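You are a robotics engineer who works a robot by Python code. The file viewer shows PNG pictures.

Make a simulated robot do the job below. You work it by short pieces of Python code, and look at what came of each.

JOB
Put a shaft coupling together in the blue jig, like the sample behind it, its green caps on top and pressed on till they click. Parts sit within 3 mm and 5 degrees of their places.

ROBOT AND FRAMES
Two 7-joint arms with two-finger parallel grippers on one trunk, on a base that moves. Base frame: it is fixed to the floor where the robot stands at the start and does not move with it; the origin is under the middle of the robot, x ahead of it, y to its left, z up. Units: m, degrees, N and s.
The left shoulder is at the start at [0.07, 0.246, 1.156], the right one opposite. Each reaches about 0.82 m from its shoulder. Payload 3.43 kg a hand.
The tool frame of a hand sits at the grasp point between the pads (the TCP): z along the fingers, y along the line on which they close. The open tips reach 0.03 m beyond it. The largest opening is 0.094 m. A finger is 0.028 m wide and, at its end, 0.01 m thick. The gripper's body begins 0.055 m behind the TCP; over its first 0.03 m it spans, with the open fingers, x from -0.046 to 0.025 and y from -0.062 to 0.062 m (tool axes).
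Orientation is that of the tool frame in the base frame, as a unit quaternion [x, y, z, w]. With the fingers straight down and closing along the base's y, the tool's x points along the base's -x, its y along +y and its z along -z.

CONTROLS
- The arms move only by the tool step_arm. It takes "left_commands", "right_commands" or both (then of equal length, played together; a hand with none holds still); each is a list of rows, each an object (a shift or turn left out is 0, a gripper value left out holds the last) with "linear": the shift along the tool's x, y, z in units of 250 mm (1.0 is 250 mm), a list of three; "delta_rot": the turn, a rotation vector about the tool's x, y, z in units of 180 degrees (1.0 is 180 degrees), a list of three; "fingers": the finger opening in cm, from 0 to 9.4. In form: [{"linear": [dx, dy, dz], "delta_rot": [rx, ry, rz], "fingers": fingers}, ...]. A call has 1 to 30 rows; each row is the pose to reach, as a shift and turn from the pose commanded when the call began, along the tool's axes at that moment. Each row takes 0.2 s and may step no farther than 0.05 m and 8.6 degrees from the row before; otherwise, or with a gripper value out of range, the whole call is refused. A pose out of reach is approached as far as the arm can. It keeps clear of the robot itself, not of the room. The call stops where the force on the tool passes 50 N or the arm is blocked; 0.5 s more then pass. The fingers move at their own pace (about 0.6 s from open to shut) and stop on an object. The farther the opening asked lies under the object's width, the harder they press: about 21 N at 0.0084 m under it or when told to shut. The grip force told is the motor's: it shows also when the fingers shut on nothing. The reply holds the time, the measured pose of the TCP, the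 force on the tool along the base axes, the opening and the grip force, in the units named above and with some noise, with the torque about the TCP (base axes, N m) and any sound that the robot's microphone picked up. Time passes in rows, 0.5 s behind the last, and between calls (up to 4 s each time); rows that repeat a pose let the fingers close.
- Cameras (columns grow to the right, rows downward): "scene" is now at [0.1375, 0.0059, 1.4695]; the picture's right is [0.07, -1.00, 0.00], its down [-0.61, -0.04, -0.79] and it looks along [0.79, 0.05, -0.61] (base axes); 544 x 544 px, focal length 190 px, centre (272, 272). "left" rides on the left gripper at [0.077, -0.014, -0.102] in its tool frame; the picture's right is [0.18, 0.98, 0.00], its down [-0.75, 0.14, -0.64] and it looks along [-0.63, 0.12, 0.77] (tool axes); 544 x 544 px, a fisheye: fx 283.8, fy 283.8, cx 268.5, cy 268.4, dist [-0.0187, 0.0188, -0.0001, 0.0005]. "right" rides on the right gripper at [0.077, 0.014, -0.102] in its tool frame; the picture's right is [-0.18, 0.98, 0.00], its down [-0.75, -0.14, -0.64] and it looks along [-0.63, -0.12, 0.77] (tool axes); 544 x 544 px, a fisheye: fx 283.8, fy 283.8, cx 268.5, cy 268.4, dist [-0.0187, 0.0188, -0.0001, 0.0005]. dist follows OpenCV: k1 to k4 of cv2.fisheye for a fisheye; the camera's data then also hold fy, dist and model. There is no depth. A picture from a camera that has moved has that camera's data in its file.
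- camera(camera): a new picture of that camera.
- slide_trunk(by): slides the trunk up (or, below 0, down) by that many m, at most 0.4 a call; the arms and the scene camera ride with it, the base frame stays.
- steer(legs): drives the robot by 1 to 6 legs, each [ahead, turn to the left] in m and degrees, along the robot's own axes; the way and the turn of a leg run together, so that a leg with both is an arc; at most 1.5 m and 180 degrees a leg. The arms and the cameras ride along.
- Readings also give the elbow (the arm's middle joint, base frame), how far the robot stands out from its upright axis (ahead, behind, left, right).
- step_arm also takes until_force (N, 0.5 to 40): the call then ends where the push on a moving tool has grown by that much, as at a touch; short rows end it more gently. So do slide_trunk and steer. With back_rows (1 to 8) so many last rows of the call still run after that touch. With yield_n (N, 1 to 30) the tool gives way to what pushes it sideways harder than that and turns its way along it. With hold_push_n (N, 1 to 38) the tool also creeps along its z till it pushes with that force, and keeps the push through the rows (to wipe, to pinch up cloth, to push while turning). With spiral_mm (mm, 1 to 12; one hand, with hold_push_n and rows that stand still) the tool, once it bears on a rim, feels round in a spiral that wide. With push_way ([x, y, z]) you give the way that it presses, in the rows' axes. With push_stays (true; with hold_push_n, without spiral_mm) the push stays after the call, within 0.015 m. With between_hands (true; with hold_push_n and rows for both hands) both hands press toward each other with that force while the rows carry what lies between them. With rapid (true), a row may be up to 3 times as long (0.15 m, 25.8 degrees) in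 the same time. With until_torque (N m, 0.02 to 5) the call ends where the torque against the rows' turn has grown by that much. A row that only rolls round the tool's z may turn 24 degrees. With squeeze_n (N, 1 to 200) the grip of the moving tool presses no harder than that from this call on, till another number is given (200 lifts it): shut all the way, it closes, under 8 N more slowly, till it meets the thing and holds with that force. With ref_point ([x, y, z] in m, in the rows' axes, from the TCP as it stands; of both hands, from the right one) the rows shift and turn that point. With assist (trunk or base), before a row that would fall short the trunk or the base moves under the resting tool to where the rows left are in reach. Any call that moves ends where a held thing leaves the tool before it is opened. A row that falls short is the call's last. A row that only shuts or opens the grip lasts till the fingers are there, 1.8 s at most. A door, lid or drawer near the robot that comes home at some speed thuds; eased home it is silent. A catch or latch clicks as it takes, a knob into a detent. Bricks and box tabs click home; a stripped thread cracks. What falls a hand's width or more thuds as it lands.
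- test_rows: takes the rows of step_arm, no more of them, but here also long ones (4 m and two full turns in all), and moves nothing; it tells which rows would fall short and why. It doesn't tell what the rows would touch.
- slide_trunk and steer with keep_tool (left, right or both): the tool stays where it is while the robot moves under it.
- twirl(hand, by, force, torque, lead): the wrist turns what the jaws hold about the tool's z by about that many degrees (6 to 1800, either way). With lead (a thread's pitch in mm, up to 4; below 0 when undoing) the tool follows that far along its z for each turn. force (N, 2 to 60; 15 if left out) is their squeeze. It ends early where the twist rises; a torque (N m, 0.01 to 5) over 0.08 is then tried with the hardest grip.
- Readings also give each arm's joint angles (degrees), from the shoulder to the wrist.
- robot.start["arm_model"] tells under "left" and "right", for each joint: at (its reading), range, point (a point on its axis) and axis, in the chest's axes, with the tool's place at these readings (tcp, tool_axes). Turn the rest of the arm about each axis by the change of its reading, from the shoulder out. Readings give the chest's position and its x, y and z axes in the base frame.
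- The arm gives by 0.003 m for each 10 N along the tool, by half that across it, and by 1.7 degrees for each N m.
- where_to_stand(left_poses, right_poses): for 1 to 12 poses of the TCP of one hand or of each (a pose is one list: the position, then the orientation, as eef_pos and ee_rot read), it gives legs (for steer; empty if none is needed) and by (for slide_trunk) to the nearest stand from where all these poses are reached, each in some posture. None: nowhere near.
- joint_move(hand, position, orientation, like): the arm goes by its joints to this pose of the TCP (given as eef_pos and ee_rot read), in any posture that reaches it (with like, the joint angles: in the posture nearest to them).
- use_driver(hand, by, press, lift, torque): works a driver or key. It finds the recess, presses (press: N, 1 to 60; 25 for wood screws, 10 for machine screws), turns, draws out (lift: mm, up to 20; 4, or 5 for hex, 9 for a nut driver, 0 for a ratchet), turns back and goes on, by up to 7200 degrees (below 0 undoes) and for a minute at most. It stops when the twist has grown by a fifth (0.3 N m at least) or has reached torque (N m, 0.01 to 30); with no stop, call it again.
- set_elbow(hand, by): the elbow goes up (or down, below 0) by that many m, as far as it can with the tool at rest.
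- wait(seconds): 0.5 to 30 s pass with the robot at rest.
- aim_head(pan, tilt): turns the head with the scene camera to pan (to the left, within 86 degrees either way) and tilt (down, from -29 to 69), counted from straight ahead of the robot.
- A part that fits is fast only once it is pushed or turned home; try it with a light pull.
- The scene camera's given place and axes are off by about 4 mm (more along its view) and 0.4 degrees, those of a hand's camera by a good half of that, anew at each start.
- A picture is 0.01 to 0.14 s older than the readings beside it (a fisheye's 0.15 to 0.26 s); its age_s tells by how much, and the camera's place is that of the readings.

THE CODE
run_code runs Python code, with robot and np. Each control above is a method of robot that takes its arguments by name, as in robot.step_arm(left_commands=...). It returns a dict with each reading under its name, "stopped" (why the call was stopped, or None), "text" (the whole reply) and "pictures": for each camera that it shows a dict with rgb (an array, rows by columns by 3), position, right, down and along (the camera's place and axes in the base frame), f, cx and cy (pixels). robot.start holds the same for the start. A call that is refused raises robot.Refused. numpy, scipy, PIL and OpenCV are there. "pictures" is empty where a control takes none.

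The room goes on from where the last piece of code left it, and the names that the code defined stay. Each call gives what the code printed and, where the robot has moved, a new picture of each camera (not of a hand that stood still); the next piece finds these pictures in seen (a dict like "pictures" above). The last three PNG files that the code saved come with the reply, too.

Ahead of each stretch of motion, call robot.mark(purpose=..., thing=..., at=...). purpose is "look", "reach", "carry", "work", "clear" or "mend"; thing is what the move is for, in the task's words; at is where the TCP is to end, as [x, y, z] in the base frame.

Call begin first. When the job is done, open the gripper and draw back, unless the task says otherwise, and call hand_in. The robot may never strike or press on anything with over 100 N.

Request:
begin()

```text
The code runs in /workdir/runs/start0.
time_s: 0.0
left_eef_pos: [0.5128, 0.2481, 1.1838]
left_ee_rot: [0.001, 1.0, -0.001, 0.0]
left_wrist_force: [-0.4, 0.3, -0.3]
left_moment: [0.0, 0.0, 0.03]
left_gripper_width: 0.094
left_gripper_force: 0.1
left_joint angles: [161.4, 16.5, 15.5, 87.5, 7.7, -94.1, 42.6]
left_elbow: [0.1899, 0.3228, 1.414]
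right_eef_pos: [0.3655, -0.2146, 1.215]
right_ee_rot: [0.001, 1.0, 0.001, 0.001]
right_wrist_force: [0.6, 0.0, 0.1]
right_moment: [0.0, 0.0, -0.02]
right_gripper_width: 0.0939
right_gripper_force: 0.0
right_joint angles: [169.6, 48.2, 44.8, 114.9, -2.0, -115.8, 86.4]
right_elbow: [0.1282, -0.4495, 1.3557]
trunk travel left (down, up): [-0.736, 0.104]
robot x, y, heading: [0.0003, -0.0032, -0.1]
stands out: [0.572, 0.272, 0.387, 0.527]
chest position: [0.0003, 0.0002, 1.156]
chest axes: [[1.0, 0.0, -0.0001], [0.0, 1.0, 0.0], [0.0001, 0.0, 1.0]]
head pan, tilt: [3.9, 37.7]
at 0 s; pictures: scene, right, left
```

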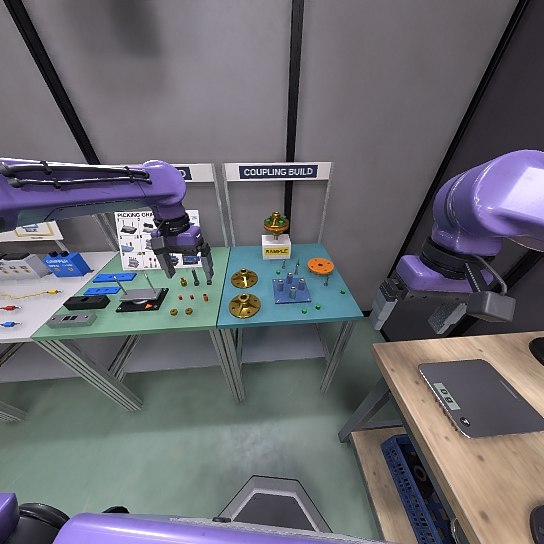

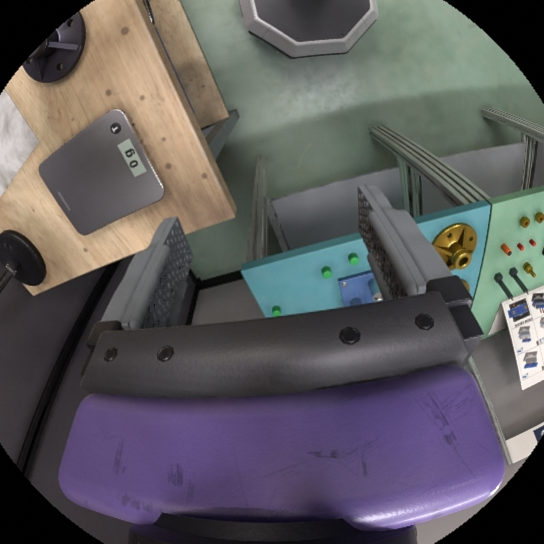

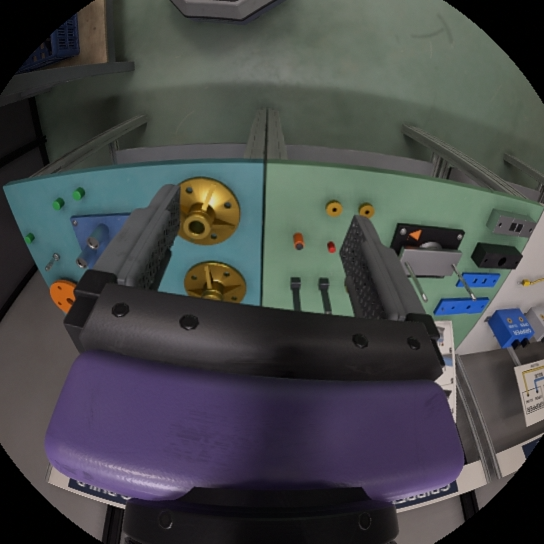

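```python
from PIL import Image
import cv2
S=robot.start
print(S.keys())
for k,p in S['pictures'].items():
    print(k,{a:b for a,b in p.items() if a!='rgb'})
print(S['arm_model'])
def crop(p,x0,y0,x1,y1,s,name):
    im=Image.fromarray(np.array(p['rgb']).astype(np.uint8)).crop((x0,y0,x1,y1))
    im=im.resize((int((x1-x0)*s),int((y1-y0)*s)),Image.BICUBIC); im.save(name)
crop(S['pictures']['scene'],210,195,370,335,6,'a.png')
crop(S['pictures']['left'],0,150,272,320,4,'b.png')
```

```text
dict_keys(['stopped', 'text', 'time_s', 'left_eef_pos', 'left_ee_rot', 'left_wrist_force', 'left_moment', 'left_gripper_width', 'left_gripper_force', 'left_joint angles', 'left_elbow', 'right_eef_pos', 'right_ee_rot', 'right_wrist_force', 'right_moment', 'right_gripper_width', 'right_gripper_force', 'right_joint angles', 'right_elbow', 'trunk travel left (down, up)', 'robot x, y, heading', 'stands out', 'chest position', 'chest axes', 'head pan, tilt', 'pictures', 'arm_model'])
scene {'position': array([0.1375, 0.0059, 1.4695]), 'right': array([ 0.068 , -0.9977,  0.    ]), 'down': array([-0.6099, -0.0415, -0.7914]), 'along': array([ 0.7896,  0.0538, -0.6113]), 'f': 190.4, 'cx': 272.0, 'cy': 272.0, 'age_s': 0.032}
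right {'position': array([ 0.2885, -0.2001,  1.317 ]), 'right': array([0.1836, 0.983 , 0.002 ]), 'down': array([ 0.7532, -0.142 ,  0.6423]), 'along': array([ 0.6316, -0.1164, -0.7664]), 'f': 283.8, 'cx': 268.5, 'cy': 268.4, 'fy': 283.8, 'dist': array([-0.0187,  0.0188, -0.0001,  0.0005]), 'model': 'fisheye', 'age_s': 0.217}
left {'position': array([0.4352, 0.232 , 1.2865]), 'right': array([-0.1857,  0.9826,  0.001 ]), 'down': array([0.7536, 0.1417, 0.6419]), 'along': array([ 0.6306,  0.1199, -0.7667]), 'f': 283.8, 'cx': 268.5, 'cy': 268.4, 'fy': 283.8, 'dist': array([-0.0187,  0.0188, -0.0001,  0.0005]), 'model': 'fisheye', 'age_s': 0.194}
{'left': {'at': [161.38, 16.47, 15.49, 87.5, 7.71, -94.12, 42.65], 'range': [[-66.0, 170.0], [-23.0, 147.0], [-147.0, 147.0], [2.0, 144.0], [-164.0, 164.0], [-164.0, 164.0], [-172.0, 172.0]], 'point': [[0.0699, 0.1771, 0.0001], [0.0699, 0.2463, 0.0001], [0.0965, 0.2709, 0.079], [0.1863, 0.3208, 0.2562], [0.2958, 0.3035, 0.2625], [0.5119, 0.2481, 0.2179], [0.5119, 0.2481, 0.1629]], 'axis': [[0.0, -1.0, 0.0], [-0.9477, 0.0, 0.3192], [-0.3061, -0.2836, -0.9088], [0.1659, 0.9241, -0.3443], [-0.9499, 0.2435, 0.1959], [-0.5867, -0.637, 0.5], [-0.0004, 0.0001, 1.0]], 'slides': [False, False, False, False, False, False, False], 'tcp': [0.5119, 0.2481, 0.0279], 'tool_axes': [[-1.0, -0.0002, -0.0004], [-0.0002, 1.0, -0.0001], [0.0004, -0.0001, -1.0]]}, 'right': {'at': [169.6, 48.23, 44.8, 114.89, -1.97, -115.78, 86.4], 'range': [[-66.0, 170.0], [-23.0, 147.0], [-147.0, 147.0], [2.0, 144.0], [-164.0, 164.0], [-164.0, 164.0], [-172.0, 172.0]], 'point': [[0.0699, -0.177, 0.0001], [0.0699, -0.2462, 0.0001], [0.0803, -0.311, 0.057], [0.1282, -0.4483, 0.2013], [0.2129, -0.3833, 0.2321], [0.3649, -0.2151, 0.2496], [0.365, -0.215, 0.1946]], 'axis': [[0.0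, -1.0, 0.0], [0.9836, 0.0, -0.1804], [0.1202, -0.7458, 0.6553], [-0.5976, 0.4727, 0.6476], [0.6685, 0.7397, 0.0769], [0.8647, -0.0534, -0.4994], [0.0009, 0.0005, -1.0]], 'slides': [False, False, False, False, False, False, False], 'tcp': [0.3651, -0.215, 0.0596], 'tool_axes': [[-1.0, -0.0007, -0.0009], [-0.0007, 1.0, 0.0005], [0.0009, 0.0005, -1.0]]}}
at 0 s; pictures: a.png, b.png
```

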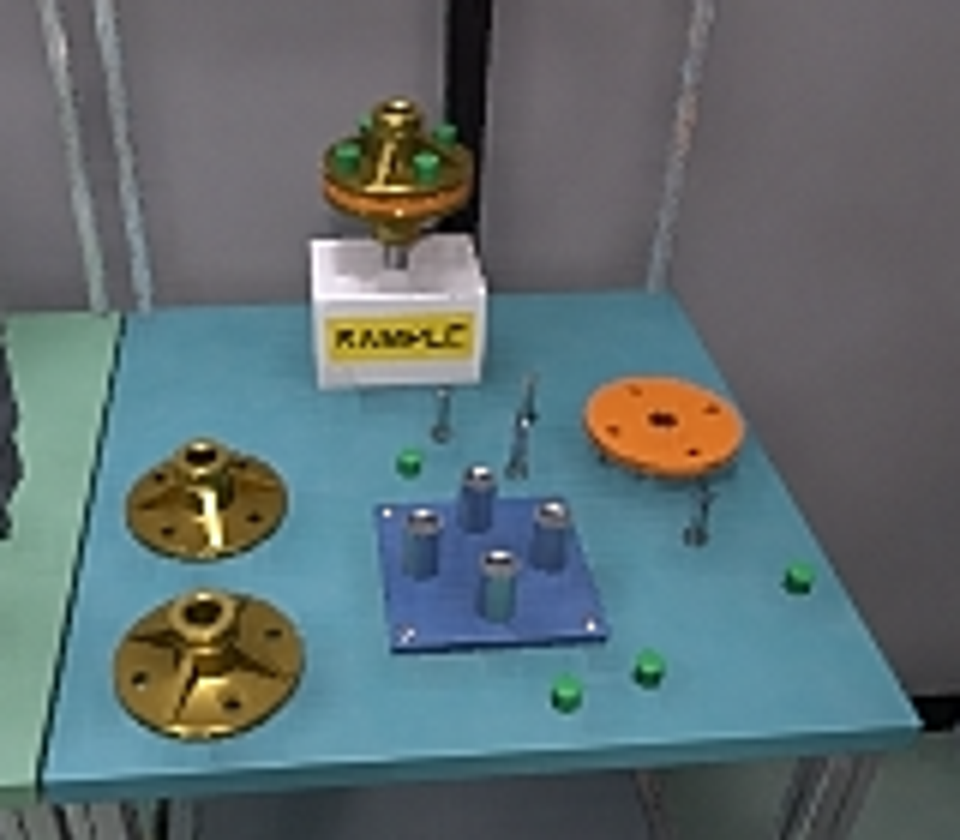

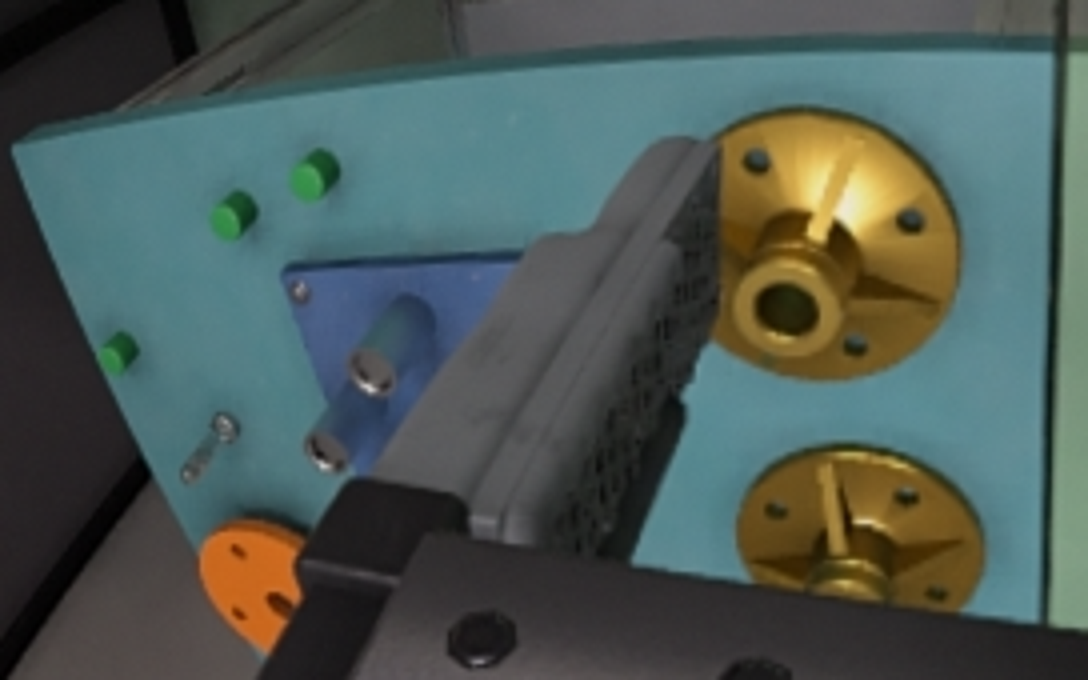

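```python
from scipy.spatial.transform import Rotation as Rot
from scipy.optimize import least_squares
np.set_printoptions(precision=4,suppress=True,linewidth=150)
def camR(p): return np.stack([p['right'],p['down'],p['along']],1).astype(float)
def ray(p,u,v):
    x=(u-p['cx'])/p['f']; y=(v-p['cy'])/p.get('fy',p['f'])
    if p.get('model')=='fisheye':
        td=np.hypot(x,y); k=p['dist']; t=td
        for _ in range(20):
            f=t*(1+k[0]*t**2+k[1]*t**4+k[2]*t**6+k[3]*t**8)-td
            t-=f/(1+3*k[0]*t**2+5*k[1]*t**4+7*k[2]*t**6+9*k[3]*t**8)
        d=np.array([np.sin(t)*x/max(td,1e-9),np.sin(t)*y/max(td,1e-9),np.cos(t)])
    else:
        d=np.array([x,y,1.]); d/=np.linalg.norm(d)
    d=camR(p)@d
    return np.array(p['position'],float),d/np.linalg.norm(d)
def proj(p,X):
    X=np.atleast_2d(X); c=(X-p['position'])@camR(p)
    if p.get('model')=='fisheye':
        r=np.hypot(c[:,0],c[:,1]); t=np.arctan2(r,c[:,2]); k=p['dist']
        td=t*(1+k[0]*t**2+k[1]*t**4+k[2]*t**6+k[3]*t**8)
        s=td/np.maximum(r,1e-9)
        return np.stack([p['cx']+p['f']*c[:,0]*s,p['cy']+p['fy']*c[:,1]*s],1)
    return np.stack([p['cx']+p['f']*c[:,0]/c[:,2],p['cy']+p['f']*c[:,1]/c[:,2]],1)
def onz(p,u,v,z):
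    o,d=ray(p,u,v); return o+d*(z-o[2])/d[2]
def tri(obs):
    A=np.zeros((3,3));b=np.zeros(3)
    for p,u,v in obs:
        o,d=ray(p,u,v);M=np.eye(3)-np.outer(d,d);A+=M;b+=M@o
    X=np.linalg.solve(A,b)
    return X,[np.round(proj(p,X)[0]-[u,v],1) for p,u,v in obs]
def avg(cam,n=6):
    ps=[robot.camera(camera=cam)['pictures'][cam] for _ in range(n)]
    q=dict(ps[-1]); q['rgb']=np.mean([np.array(p['rgb'],float) for p in ps],0)
    for k in ['position','right','down','along']: q[k]=np.mean([p[k] for p in ps],0)
    return q
sc0=avg('scene',8); l0=avg('left',4); r0=avg('right',4)
print(sc0['position'],sc0['along'])
def A(x,y): return (sc0,210+x/6-.5,195+y/6-.5)
def B(x,y): return (l0,x/4-.5,150+y/4-.5)
print('cap',tri([A(566,688),B(309,181)]))
print('cap',tri([A(649,664),B(227,221)]))
print('cap',tri([A(799,574),B(112,358)]))
print('hub',tri([A(203,612),B(785,306)]))
print('corner',tri([A(922,722),B(14,150)]))
print('jigscrew',tri([A(591,626),B(299,291)]))
print('post',tri([A(499,560),B(372,371)]))
print('hole',tri([A(139,679),B(910,219)]))
crop(sc0,250,200,310,270,14,'a.png')
crop(sc0,255,250,355,320,10,'b.png')
crop(r0,230,190,500,330,4,'c.png')
```

```text
[0.1375 0.0059 1.4695] [ 0.7896  0.0538 -0.6113]
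cap (array([ 0.6712, -0.0885,  0.868 ]), [array([-0.1,  0.3]), array([-0.5,  0.7])])
cap (array([ 0.6978, -0.1482,  0.8673]), [array([-0.1,  0.4]), array([-0.4,  0.7])])
cap (array([ 0.7994, -0.2746,  0.8661]), [array([-0.1,  0.4]), array([-0.3,  0.8])])
hub (array([0.6793, 0.1611, 0.9152]), [array([-0.3,  0.5]), array([-1. ,  1.2])])
corner (array([ 0.6763, -0.3352,  0.8449]), [array([-0.2,  0.6]), array([-0.5,  1. ])])
jigscrew (array([ 0.7374, -0.1117,  0.8631]), [array([-0.1,  0.2]), array([-0.2,  0.4])])
post (array([ 0.7449, -0.0404,  0.9134]), [array([-0.3,  0.8]), array([-0.9,  1.9])])
hole (array([0.6539, 0.204 , 0.8747]), [array([-0.2,  0.3]), array([-0.6,  0.6])])
at 0 s; pictures: a.png, b.png, c.png
```

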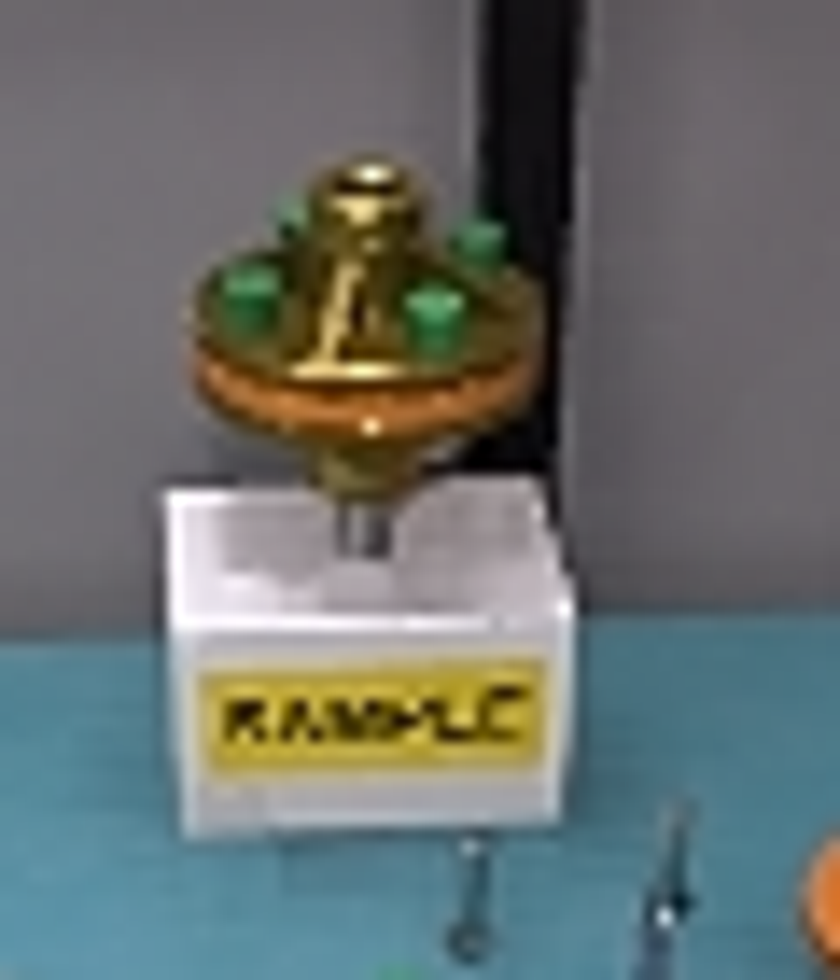

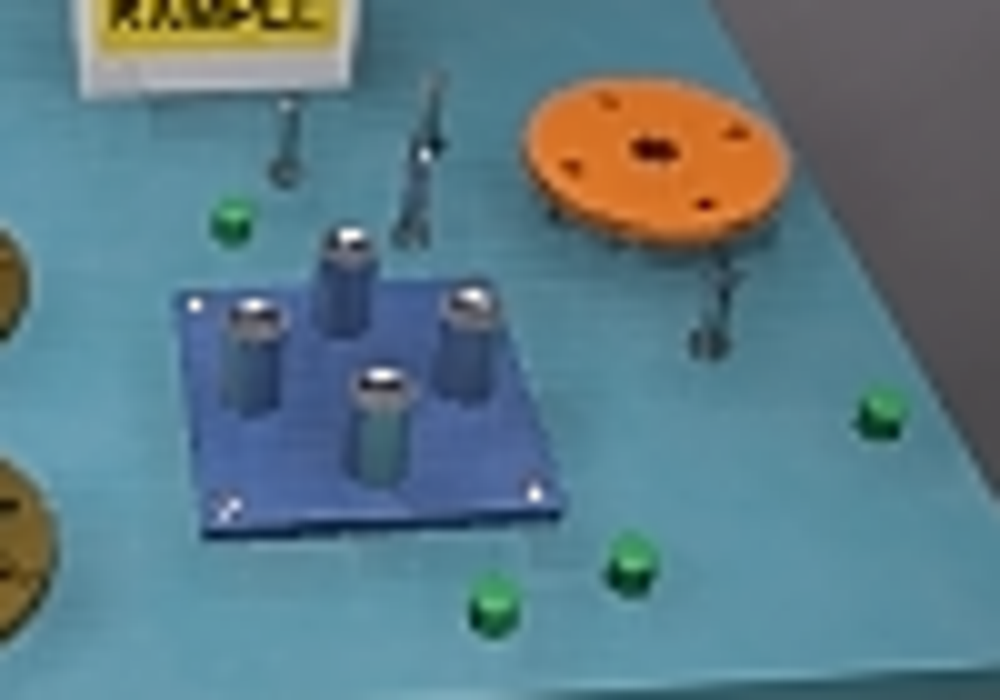

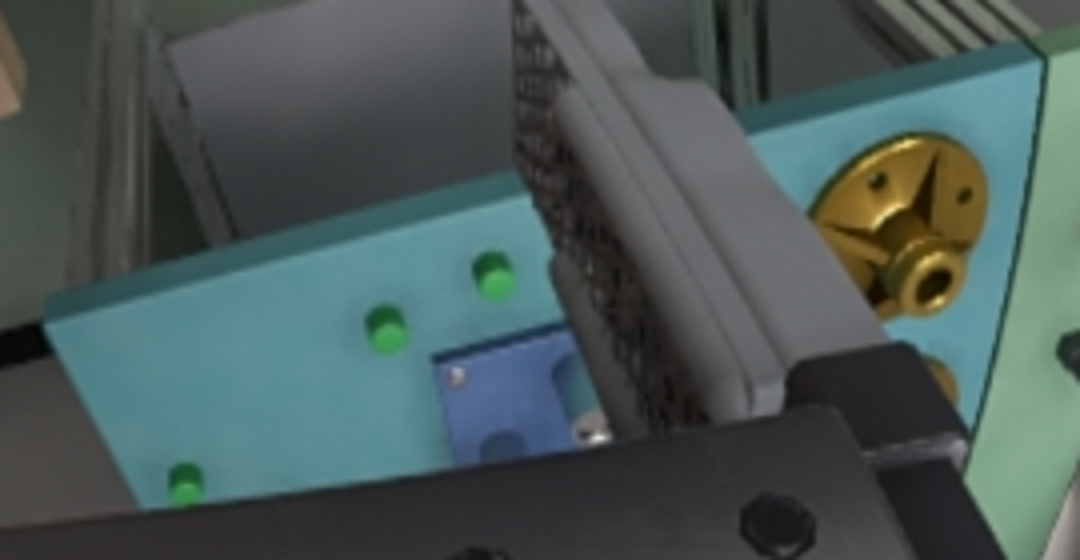

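```python
def C(x,y): return (r0,230+x/4-.5,190+y/4-.5)
print('cap',tri([A(566,688),B(309,181),C(495,283)]))
print('cap',tri([A(649,664),B(227,221),C(388,336)]))
print('cap',tri([A(799,574),B(112,358),C(185,491)]))
print('hub',tri([A(203,612),B(785,306),C(933,286)]))
print('corner',tri([A(922,722),B(14,150),C(46,324)]))
print('corner',tri([A(44,781),B(1056,52),C(1041,58)]))
zt=.85
for n,xy in dict(fl=(44,781),fr=(922,722),br=(668,292),bl=(126,312),j1=(391,652),j2=(609,640),j3=(567,500),j4=(374,509),pinA=(441,434),pinB=(528,414),pinC=(517,470),pinD=(696,537),cap4=(408,468),hub1=(208,668),hub2=(207,508),s1=(319,388),s2=(481,383)).items():
    print(n,onz(*A(*xy),zt))
for n,xy in dict(p1=(499,560),p2=(551,514),p3=(479,474),p4=(422,519),h2=(201,455)).items():
    print(n,onz(*A(*xy),.912))
print('disc',onz(*A(663,419),.88))
print('desk corner',tri([(sc0,373,345),(r0,235,216)]))
X=tri([(sc0,373,345),(r0,235,216)])[0]
print(onz(sc0,477,543,X[2]),onz(r0,140,0,X[2]))
print('base front',onz(sc0,252,476,.3),onz(sc0,295,479,.3), tri([(sc0,295,479),(r0,293,57)]))
```

```text
cap (array([ 0.6722, -0.0896,  0.8659]), [array([0.1, 0.5]), array([-0.3,  0.7]), array([0.3, 0.3])])
cap (array([ 0.6983, -0.149 ,  0.866 ]), [array([-0. ,  0.5]), array([-0.3,  0.6]), array([0.2, 0.4])])
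cap (array([ 0.8011, -0.2763,  0.8643]), [array([0.1, 0.5]), array([-0.2,  0.8]), array([0.3, 0.1])])
hub (array([0.6821, 0.161 , 0.9111]), [array([-0.1,  0.7]), array([-0.6,  1.3]), array([0.3, 0.3])])
corner (array([ 0.6744, -0.3333,  0.8458]), [array([-0.5,  0.8]), array([-0.5,  0.4]), array([-0.3,  1. ])])
corner (array([0.5794, 0.251 , 0.8545]), [array([-0.2,  0.7]), array([-0.5,  0.4]), array([0.3, 0.9])])
fl [0.5861 0.2532 0.85  ]
fr [ 0.6751 -0.3341  0.85  ]
br [ 1.2712 -0.2409  0.85  ]
bl [1.1875 0.3453 0.85  ]
j1 [0.7151 0.0335 0.85  ]
j2 [ 0.738  -0.1268  0.85  ]
j3 [ 0.9001 -0.1063  0.85  ]
j4 [0.877  0.0571 0.85  ]
pinA [0.9883 0.003  0.85  ]
pinB [ 1.0259 -0.078   0.85  ]
pinC [ 0.939 -0.065  0.85 ]
pinD [ 0.8592 -0.2088  0.85  ]
cap4 [0.9353 0.031  0.85  ]
hub1 [0.6906 0.1643 0.85  ]
hub2 [0.8687 0.1982 0.85  ]
s1 [1.0561 0.123  0.85  ]
s2 [ 1.0756 -0.0341  0.85  ]
p1 [ 0.7519 -0.0418  0.912 ]
p2 [ 0.8062 -0.082   0.912 ]
p3 [ 0.8516 -0.0278  0.912 ]
p4 [0.7937 0.0152 0.912 ]
h2 [0.8612 0.196  0.912 ]
disc [ 0.9832 -0.1936  0.88  ]
desk corner (array([ 0.504 , -0.2968,  0.9056]), [array([-0.2, -0.5]), array([-0.4, -0.8])])
[ 0.1358 -0.3444  0.9056] [ 0.1307 -0.3463  0.9056]
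base front [0.2409 0.0974 0.3   ] [ 0.2446 -0.083   0.3   ] (array([ 0.2511, -0.0953,  0.182 ]), [array([0.7, 1.5]), array([1.1, 0.9])])
at 0 s; pictures: none, as the robot has not moved
```

```python
print('legs',onz(sc0,241,401,0),onz(sc0,322,391,0),'desk leg',onz(sc0,341,440,0))
print(onz(r0,374,128,0),onz(r0,260,160,0),onz(r0,236,112,0),onz(l0,268,108,0),onz(l0,145,120,0))
for z in [.1,.15,.2,.25,.3]:
    print(z,onz(sc0,243,363,z),onz(sc0,322,357,z),onz(r0,272,200,z),onz(r0,395,166,z))
for uv in [(240,5),(245,32),(293,57),(346,52),(376,20)]: print(onz(r0,*uv,.18))
def quat(xa,za):
    za=np.array(za,float);za/=np.linalg.norm(za);xa=np.array(xa,float);xa-=za*(xa@za);xa/=np.linalg.norm(xa)
    return Rot.from_matrix(np.stack([xa,np.cross(za,xa),za],1))
DOWN=quat([-1,0,0],[0,0,-1])
def P(p,r): return [float(v) for v in p]+[float(v) for v in r.as_quat()]
r=robot.where_to_stand(right_poses=[P([1.026,-.078,.89],DOWN),P([.67,-.09,.87],DOWN),P([.8,-.276,.87],DOWN)],left_poses=[P([.69,.16,.9],DOWN),P([.988,0,.89],DOWN)])
print(r['text'])
crop(sc0,340,140,544,350,5,'a.png');crop(sc0,120,150,240,300,6,'b.png')
```

```text
legs [0.6053 0.2468 0.    ] [ 0.7039 -0.3052 -0.    ] desk leg [ 0.4473 -0.3805  0.    ]
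[0.6131 0.2506 0.    ] [ 0.7026 -0.316   0.    ] [ 0.447  -0.3753  0.    ] [0.6    0.2622 0.    ] [ 0.7165 -0.297   0.    ]
0.1 [0.8125 0.2632 0.1   ] [ 0.8973 -0.316   0.1   ] [ 0.879 -0.291  0.1  ] [0.7818 0.3181 0.1   ]
0.15 [0.7879 0.2538 0.15  ] [ 0.8696 -0.3042  0.15  ] [ 0.8548 -0.2873  0.15  ] [0.7615 0.2969 0.15  ]
0.2 [0.7632 0.2444 0.2   ] [ 0.8418 -0.2925  0.2   ] [ 0.8305 -0.2836  0.2   ] [0.7412 0.2756 0.2   ]
0.25 [0.7386 0.235  0.25  ] [ 0.8141 -0.2807  0.25  ] [ 0.8063 -0.2798  0.25  ] [0.721  0.2543 0.25  ]
0.3 [0.7139 0.2256 0.3   ] [ 0.7864 -0.269   0.3   ] [ 0.782  -0.2761  0.3   ] [0.7007 0.233  0.3   ]
[ 0.0028 -0.2477  0.18  ]
[ 0.1155 -0.2517  0.18  ]
[ 0.2467 -0.0984  0.18  ]
[0.2459 0.1037 0.18  ]
[0.1164 0.2405 0.18  ]
legs: None
by: None
at 0 s; pictures: scene, a.png, b.png
```

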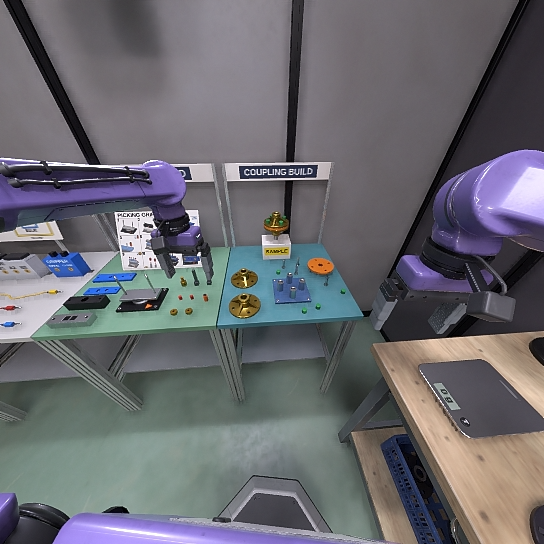

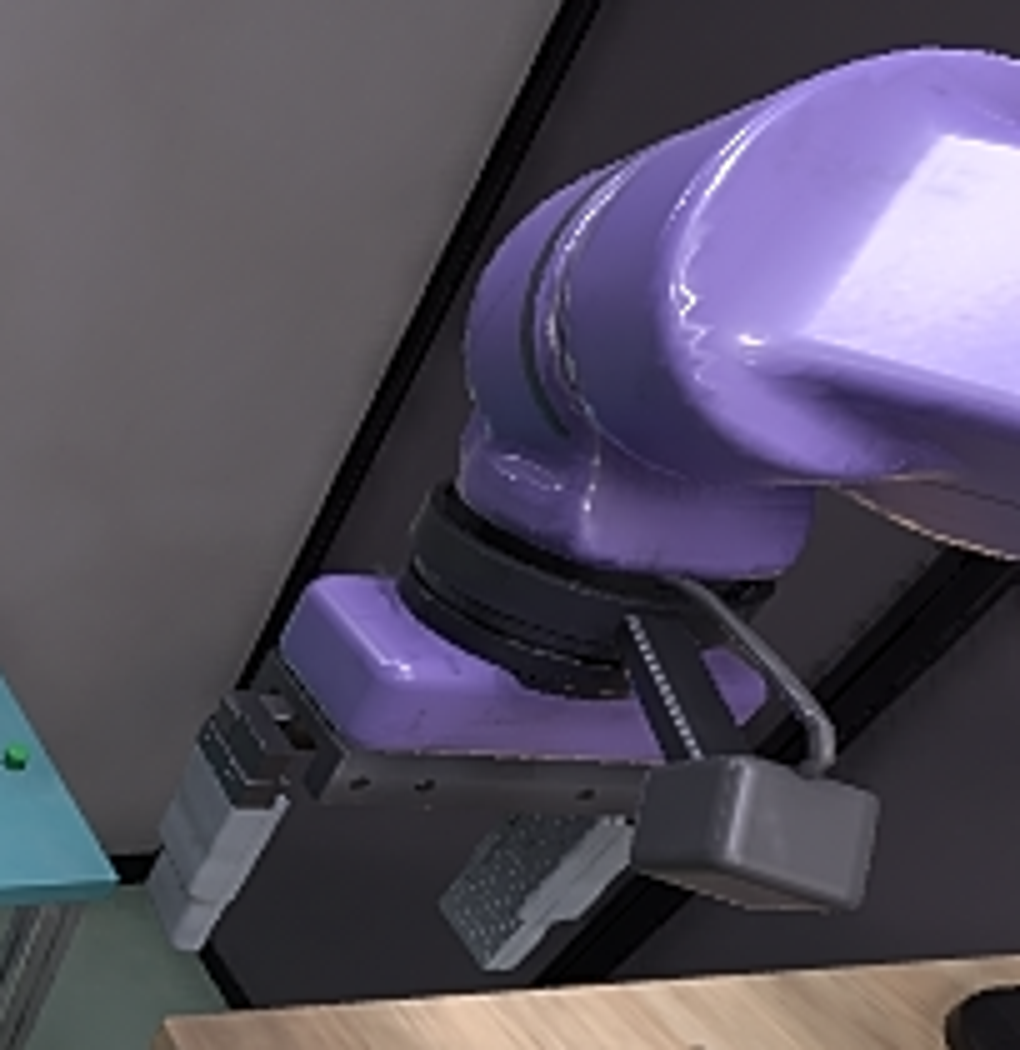

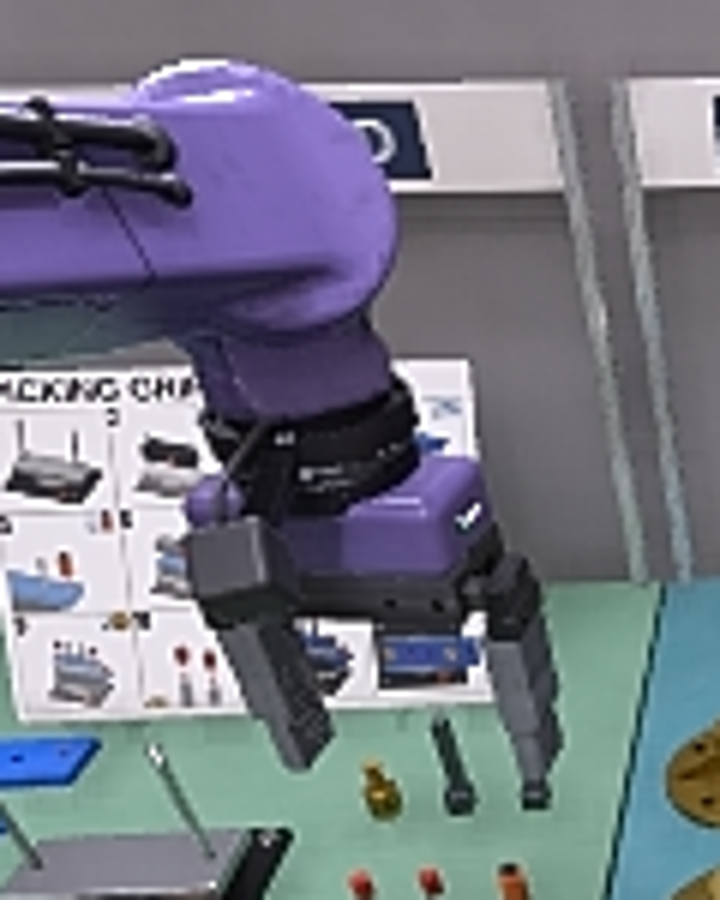

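```python
AM=S['arm_model']
def fk(h,q,full=False):
    m=AM[h];R=np.eye(3);t=np.zeros(3);pts=[];axs=[]
    for i in range(7):
        a=np.array(m['axis'][i]);a=a/np.linalg.norm(a);p=np.array(m['point'][i])
        pts.append(R@p+t);axs.append(R@a)
        Ri=Rot.from_rotvec(a*np.radians(q[i]-m['at'][i])).as_matrix()
        t=R@(p-Ri@p)+t;R=R@Ri
    tcp=R@np.array(m['tcp'])+t;Rt=R@np.array(m['tool_axes']).T
    return (tcp,Rt,np.array(pts),np.array(axs)) if full else (tcp,Rt)
for e in [2,15,30,60,90,120,144]:
    q=list(AM['right']['at']);q[3]=e
    _,_,pts,_=fk('right',q,True);print(e,np.linalg.norm(pts[5]-pts[1]))
for poses in ([[1.026,-.078,.91]],[[1.026,-.078,.91],[.8,-.03,1.0]],[[1.026,-.078,.91],[.988,0,.91],[.86,-.21,.91],[.75,-.04,1.0]]):
    print(robot.where_to_stand(right_poses=[P(p,DOWN) for p in poses])['text'])
print(robot.where_to_stand(left_poses=[P([.988,0,.91],DOWN),P([.69,.16,.92],DOWN)])['text'])
```

```text
2 0.6249619237441012
15 0.6264485800718201
30 0.6182114664491172
60 0.5705018349627767
90 0.4842109818047325
120 0.36542553440838754
144 0.25284598109405143
legs: [[0.375, 0.0], [0.0, 30.0]]
by: 0.0
legs: [[0.375, 0.0], [0.0, 30.0]]
by: 0.0
legs: [[0.0, -11.3], [0.3824, 0.0], [0.0, 41.3]]
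by: 0.0
legs: [[0.0, -18.4], [0.2372, 0.0], [0.0, -41.6]]
by: 0.0
at 0 s; pictures: scene
```

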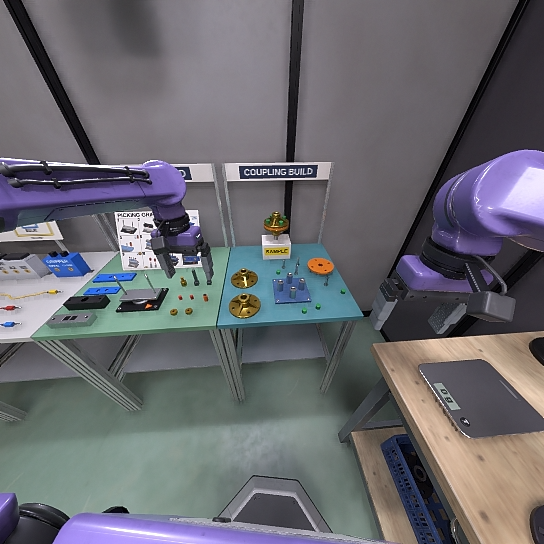

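```python
for uv in [(55,45),(20,260),(0,285),(100,170),(33,295)]: print(uv,onz(r0,*uv,.91))
crop(r0,0,0,272,330,3.5,'a.png')
```

```text
(55, 45) [ 0.1312 -0.4981  0.91  ]
(20, 260) [ 0.4828 -0.8637  0.91  ]
(0, 285) [ 0.5397 -1.0543  0.91  ]
(100, 170) [ 0.3618 -0.4984  0.91  ]
(33, 295) [ 0.5975 -0.9213  0.91  ]
at 0 s; pictures: a.png
```

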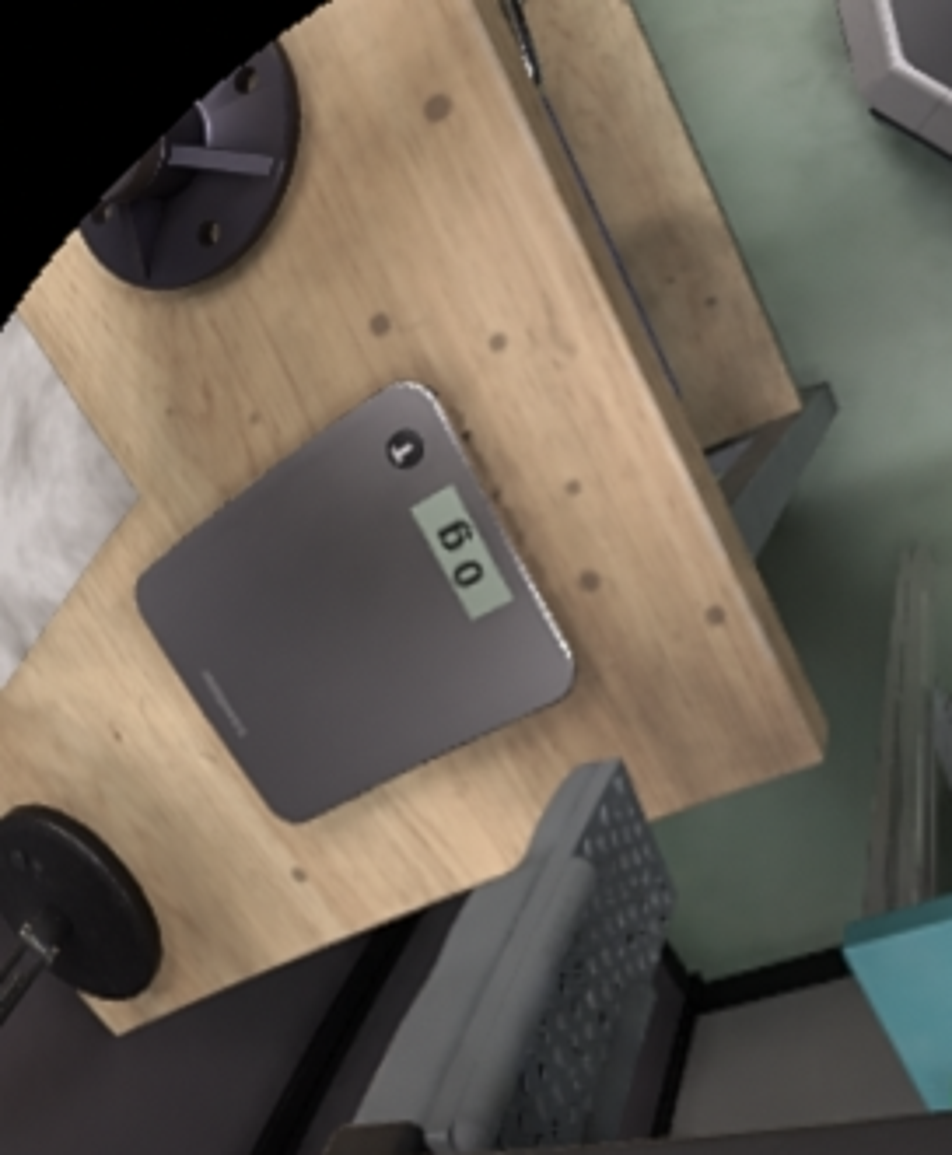

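```python
robot.mark(purpose="reach",thing="coupling parts at the blue jig",at=[0.765,-0.155,1.215])
r=robot.steer(legs=[[0.2,-3],[0.17,12]])
print(r['text'])
robot.mark(purpose="look",thing="blue jig and coupling parts",at=[float(v) for v in r['right_eef_pos']])
r=robot.aim_head(pan=-10,tilt=50)
last=r
sc1=avg('scene',8); l1=avg('left',4); r1=avg('right',4)
crop(sc1,170,160,380,370,5,'a.png')
```

```text
time_s: 3.4
left_eef_pos: [0.8419, 0.3192, 1.1848]
left_ee_rot: [-0.071, 0.997, 0.001, 0.001]
left_wrist_force: [-0.2, -0.8, 0.6]
left_moment: [0.01, 0.01, -0.02]
left_gripper_width: 0.094
left_gripper_force: 0.0
left_joint angles: [161.4, 16.4, 15.5, 87.4, 7.8, -94.2, 42.6]
left_elbow: [0.5117, 0.3475, 1.4125]
right_eef_pos: [0.7631, -0.1599, 1.216]
right_ee_rot: [-0.071, 0.997, 0.0, 0.001]
right_wrist_force: [0.5, -0.4, -0.1]
right_moment: [0.01, -0.01, 0.01]
right_gripper_width: 0.0939
right_gripper_force: 0.0
right_joint angles: [169.7, 48.2, 44.7, 114.9, -1.9, -115.8, 86.4]
right_elbow: [0.562, -0.4237, 1.3576]
trunk travel left (down, up): [-0.736, 0.104]
robot x, y, heading: [0.3699, 0.002, 8.1]
stands out: [0.571, 0.272, 0.387, 0.528]
chest position: [0.37, 0.0012, 1.1569]
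chest axes: [[0.9898, 0.1422, 0.0011], [-0.1422, 0.9898, 0.0003], [-0.001, -0.0004, 1.0]]
head pan, tilt: [3.9, 37.7]
at 5 s; pictures: scene, right, left, a.png
```

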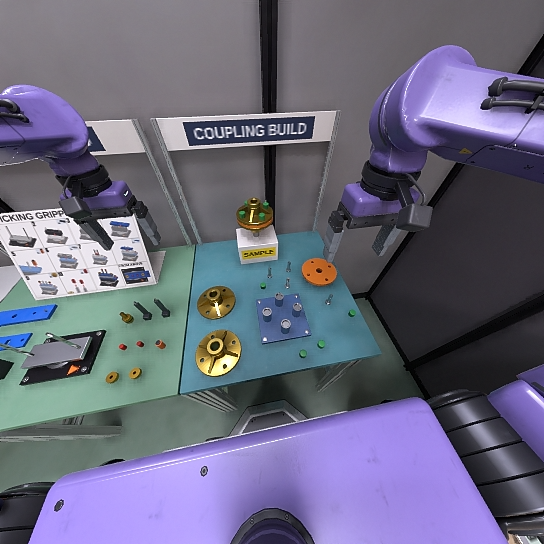

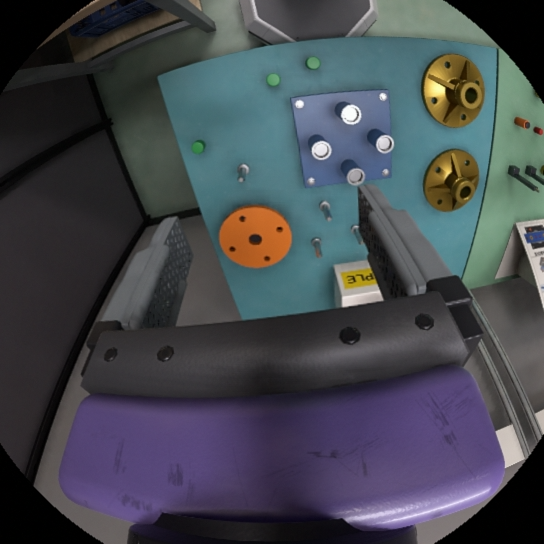

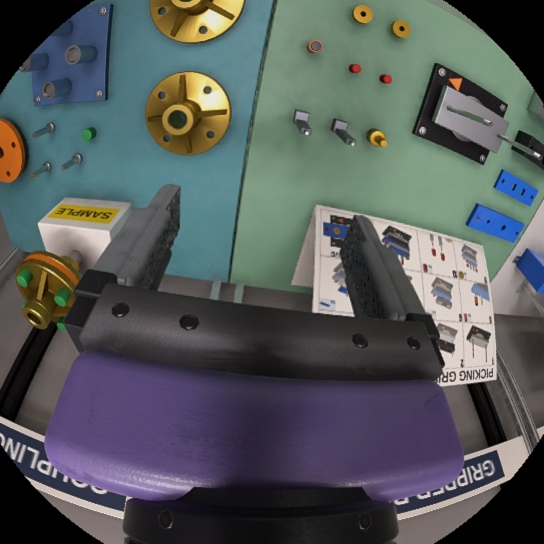

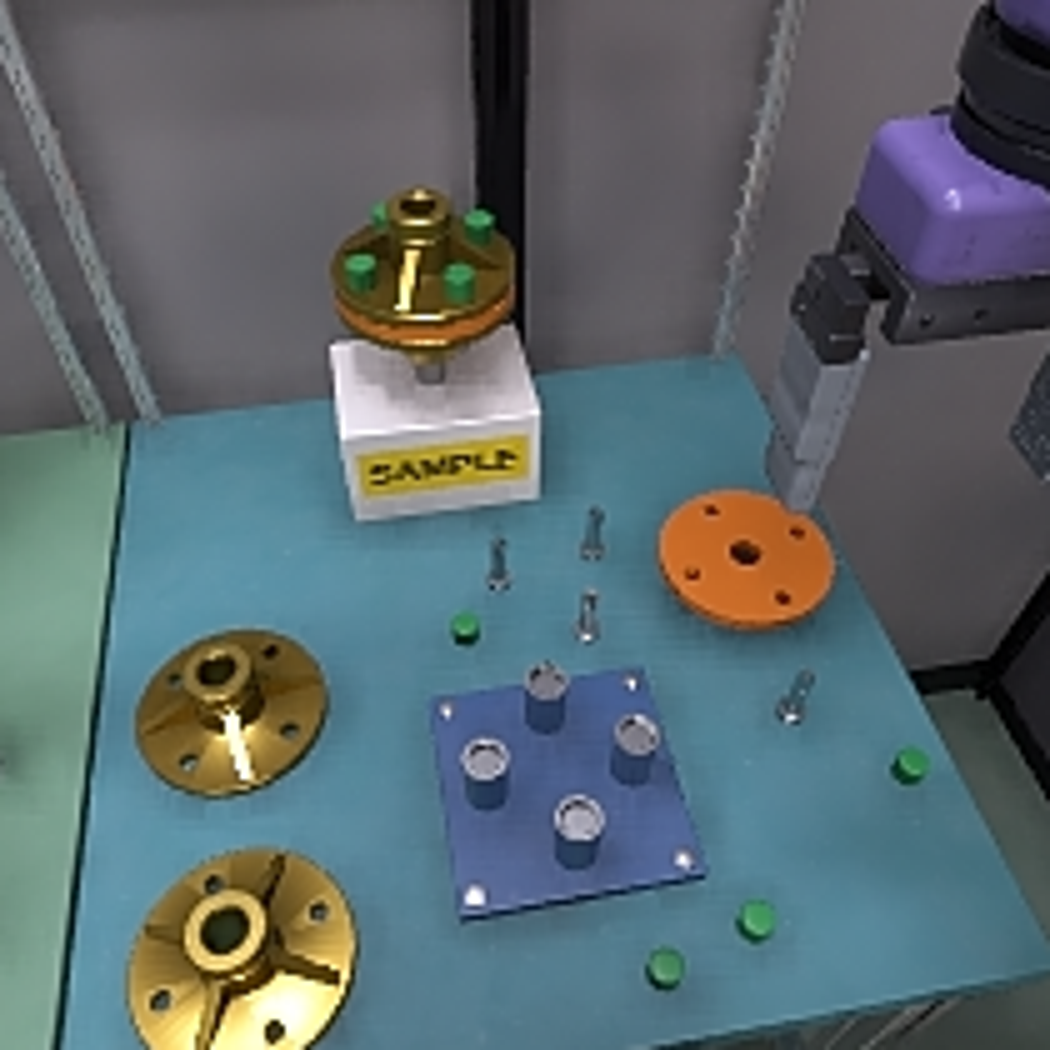

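```python
crop(r1,185,45,410,280,5,'a.png')
crop(l1,0,0,250,200,5,'b.png')
crop(l1,0,220,120,340,8,'c.png')
for p in (sc1,l1,r1): print(p['position'],p['along'])
```

```text
[0.4984 0.0063 1.4517] [ 0.6424 -0.0196 -0.7661]
[0.7686 0.2945 1.2845] [ 0.6073  0.2074 -0.767 ]
[ 0.6856 -0.1562  1.3178] [ 0.6424 -0.0247 -0.766 ]
at 5 s; pictures: a.png, b.png, c.png
```

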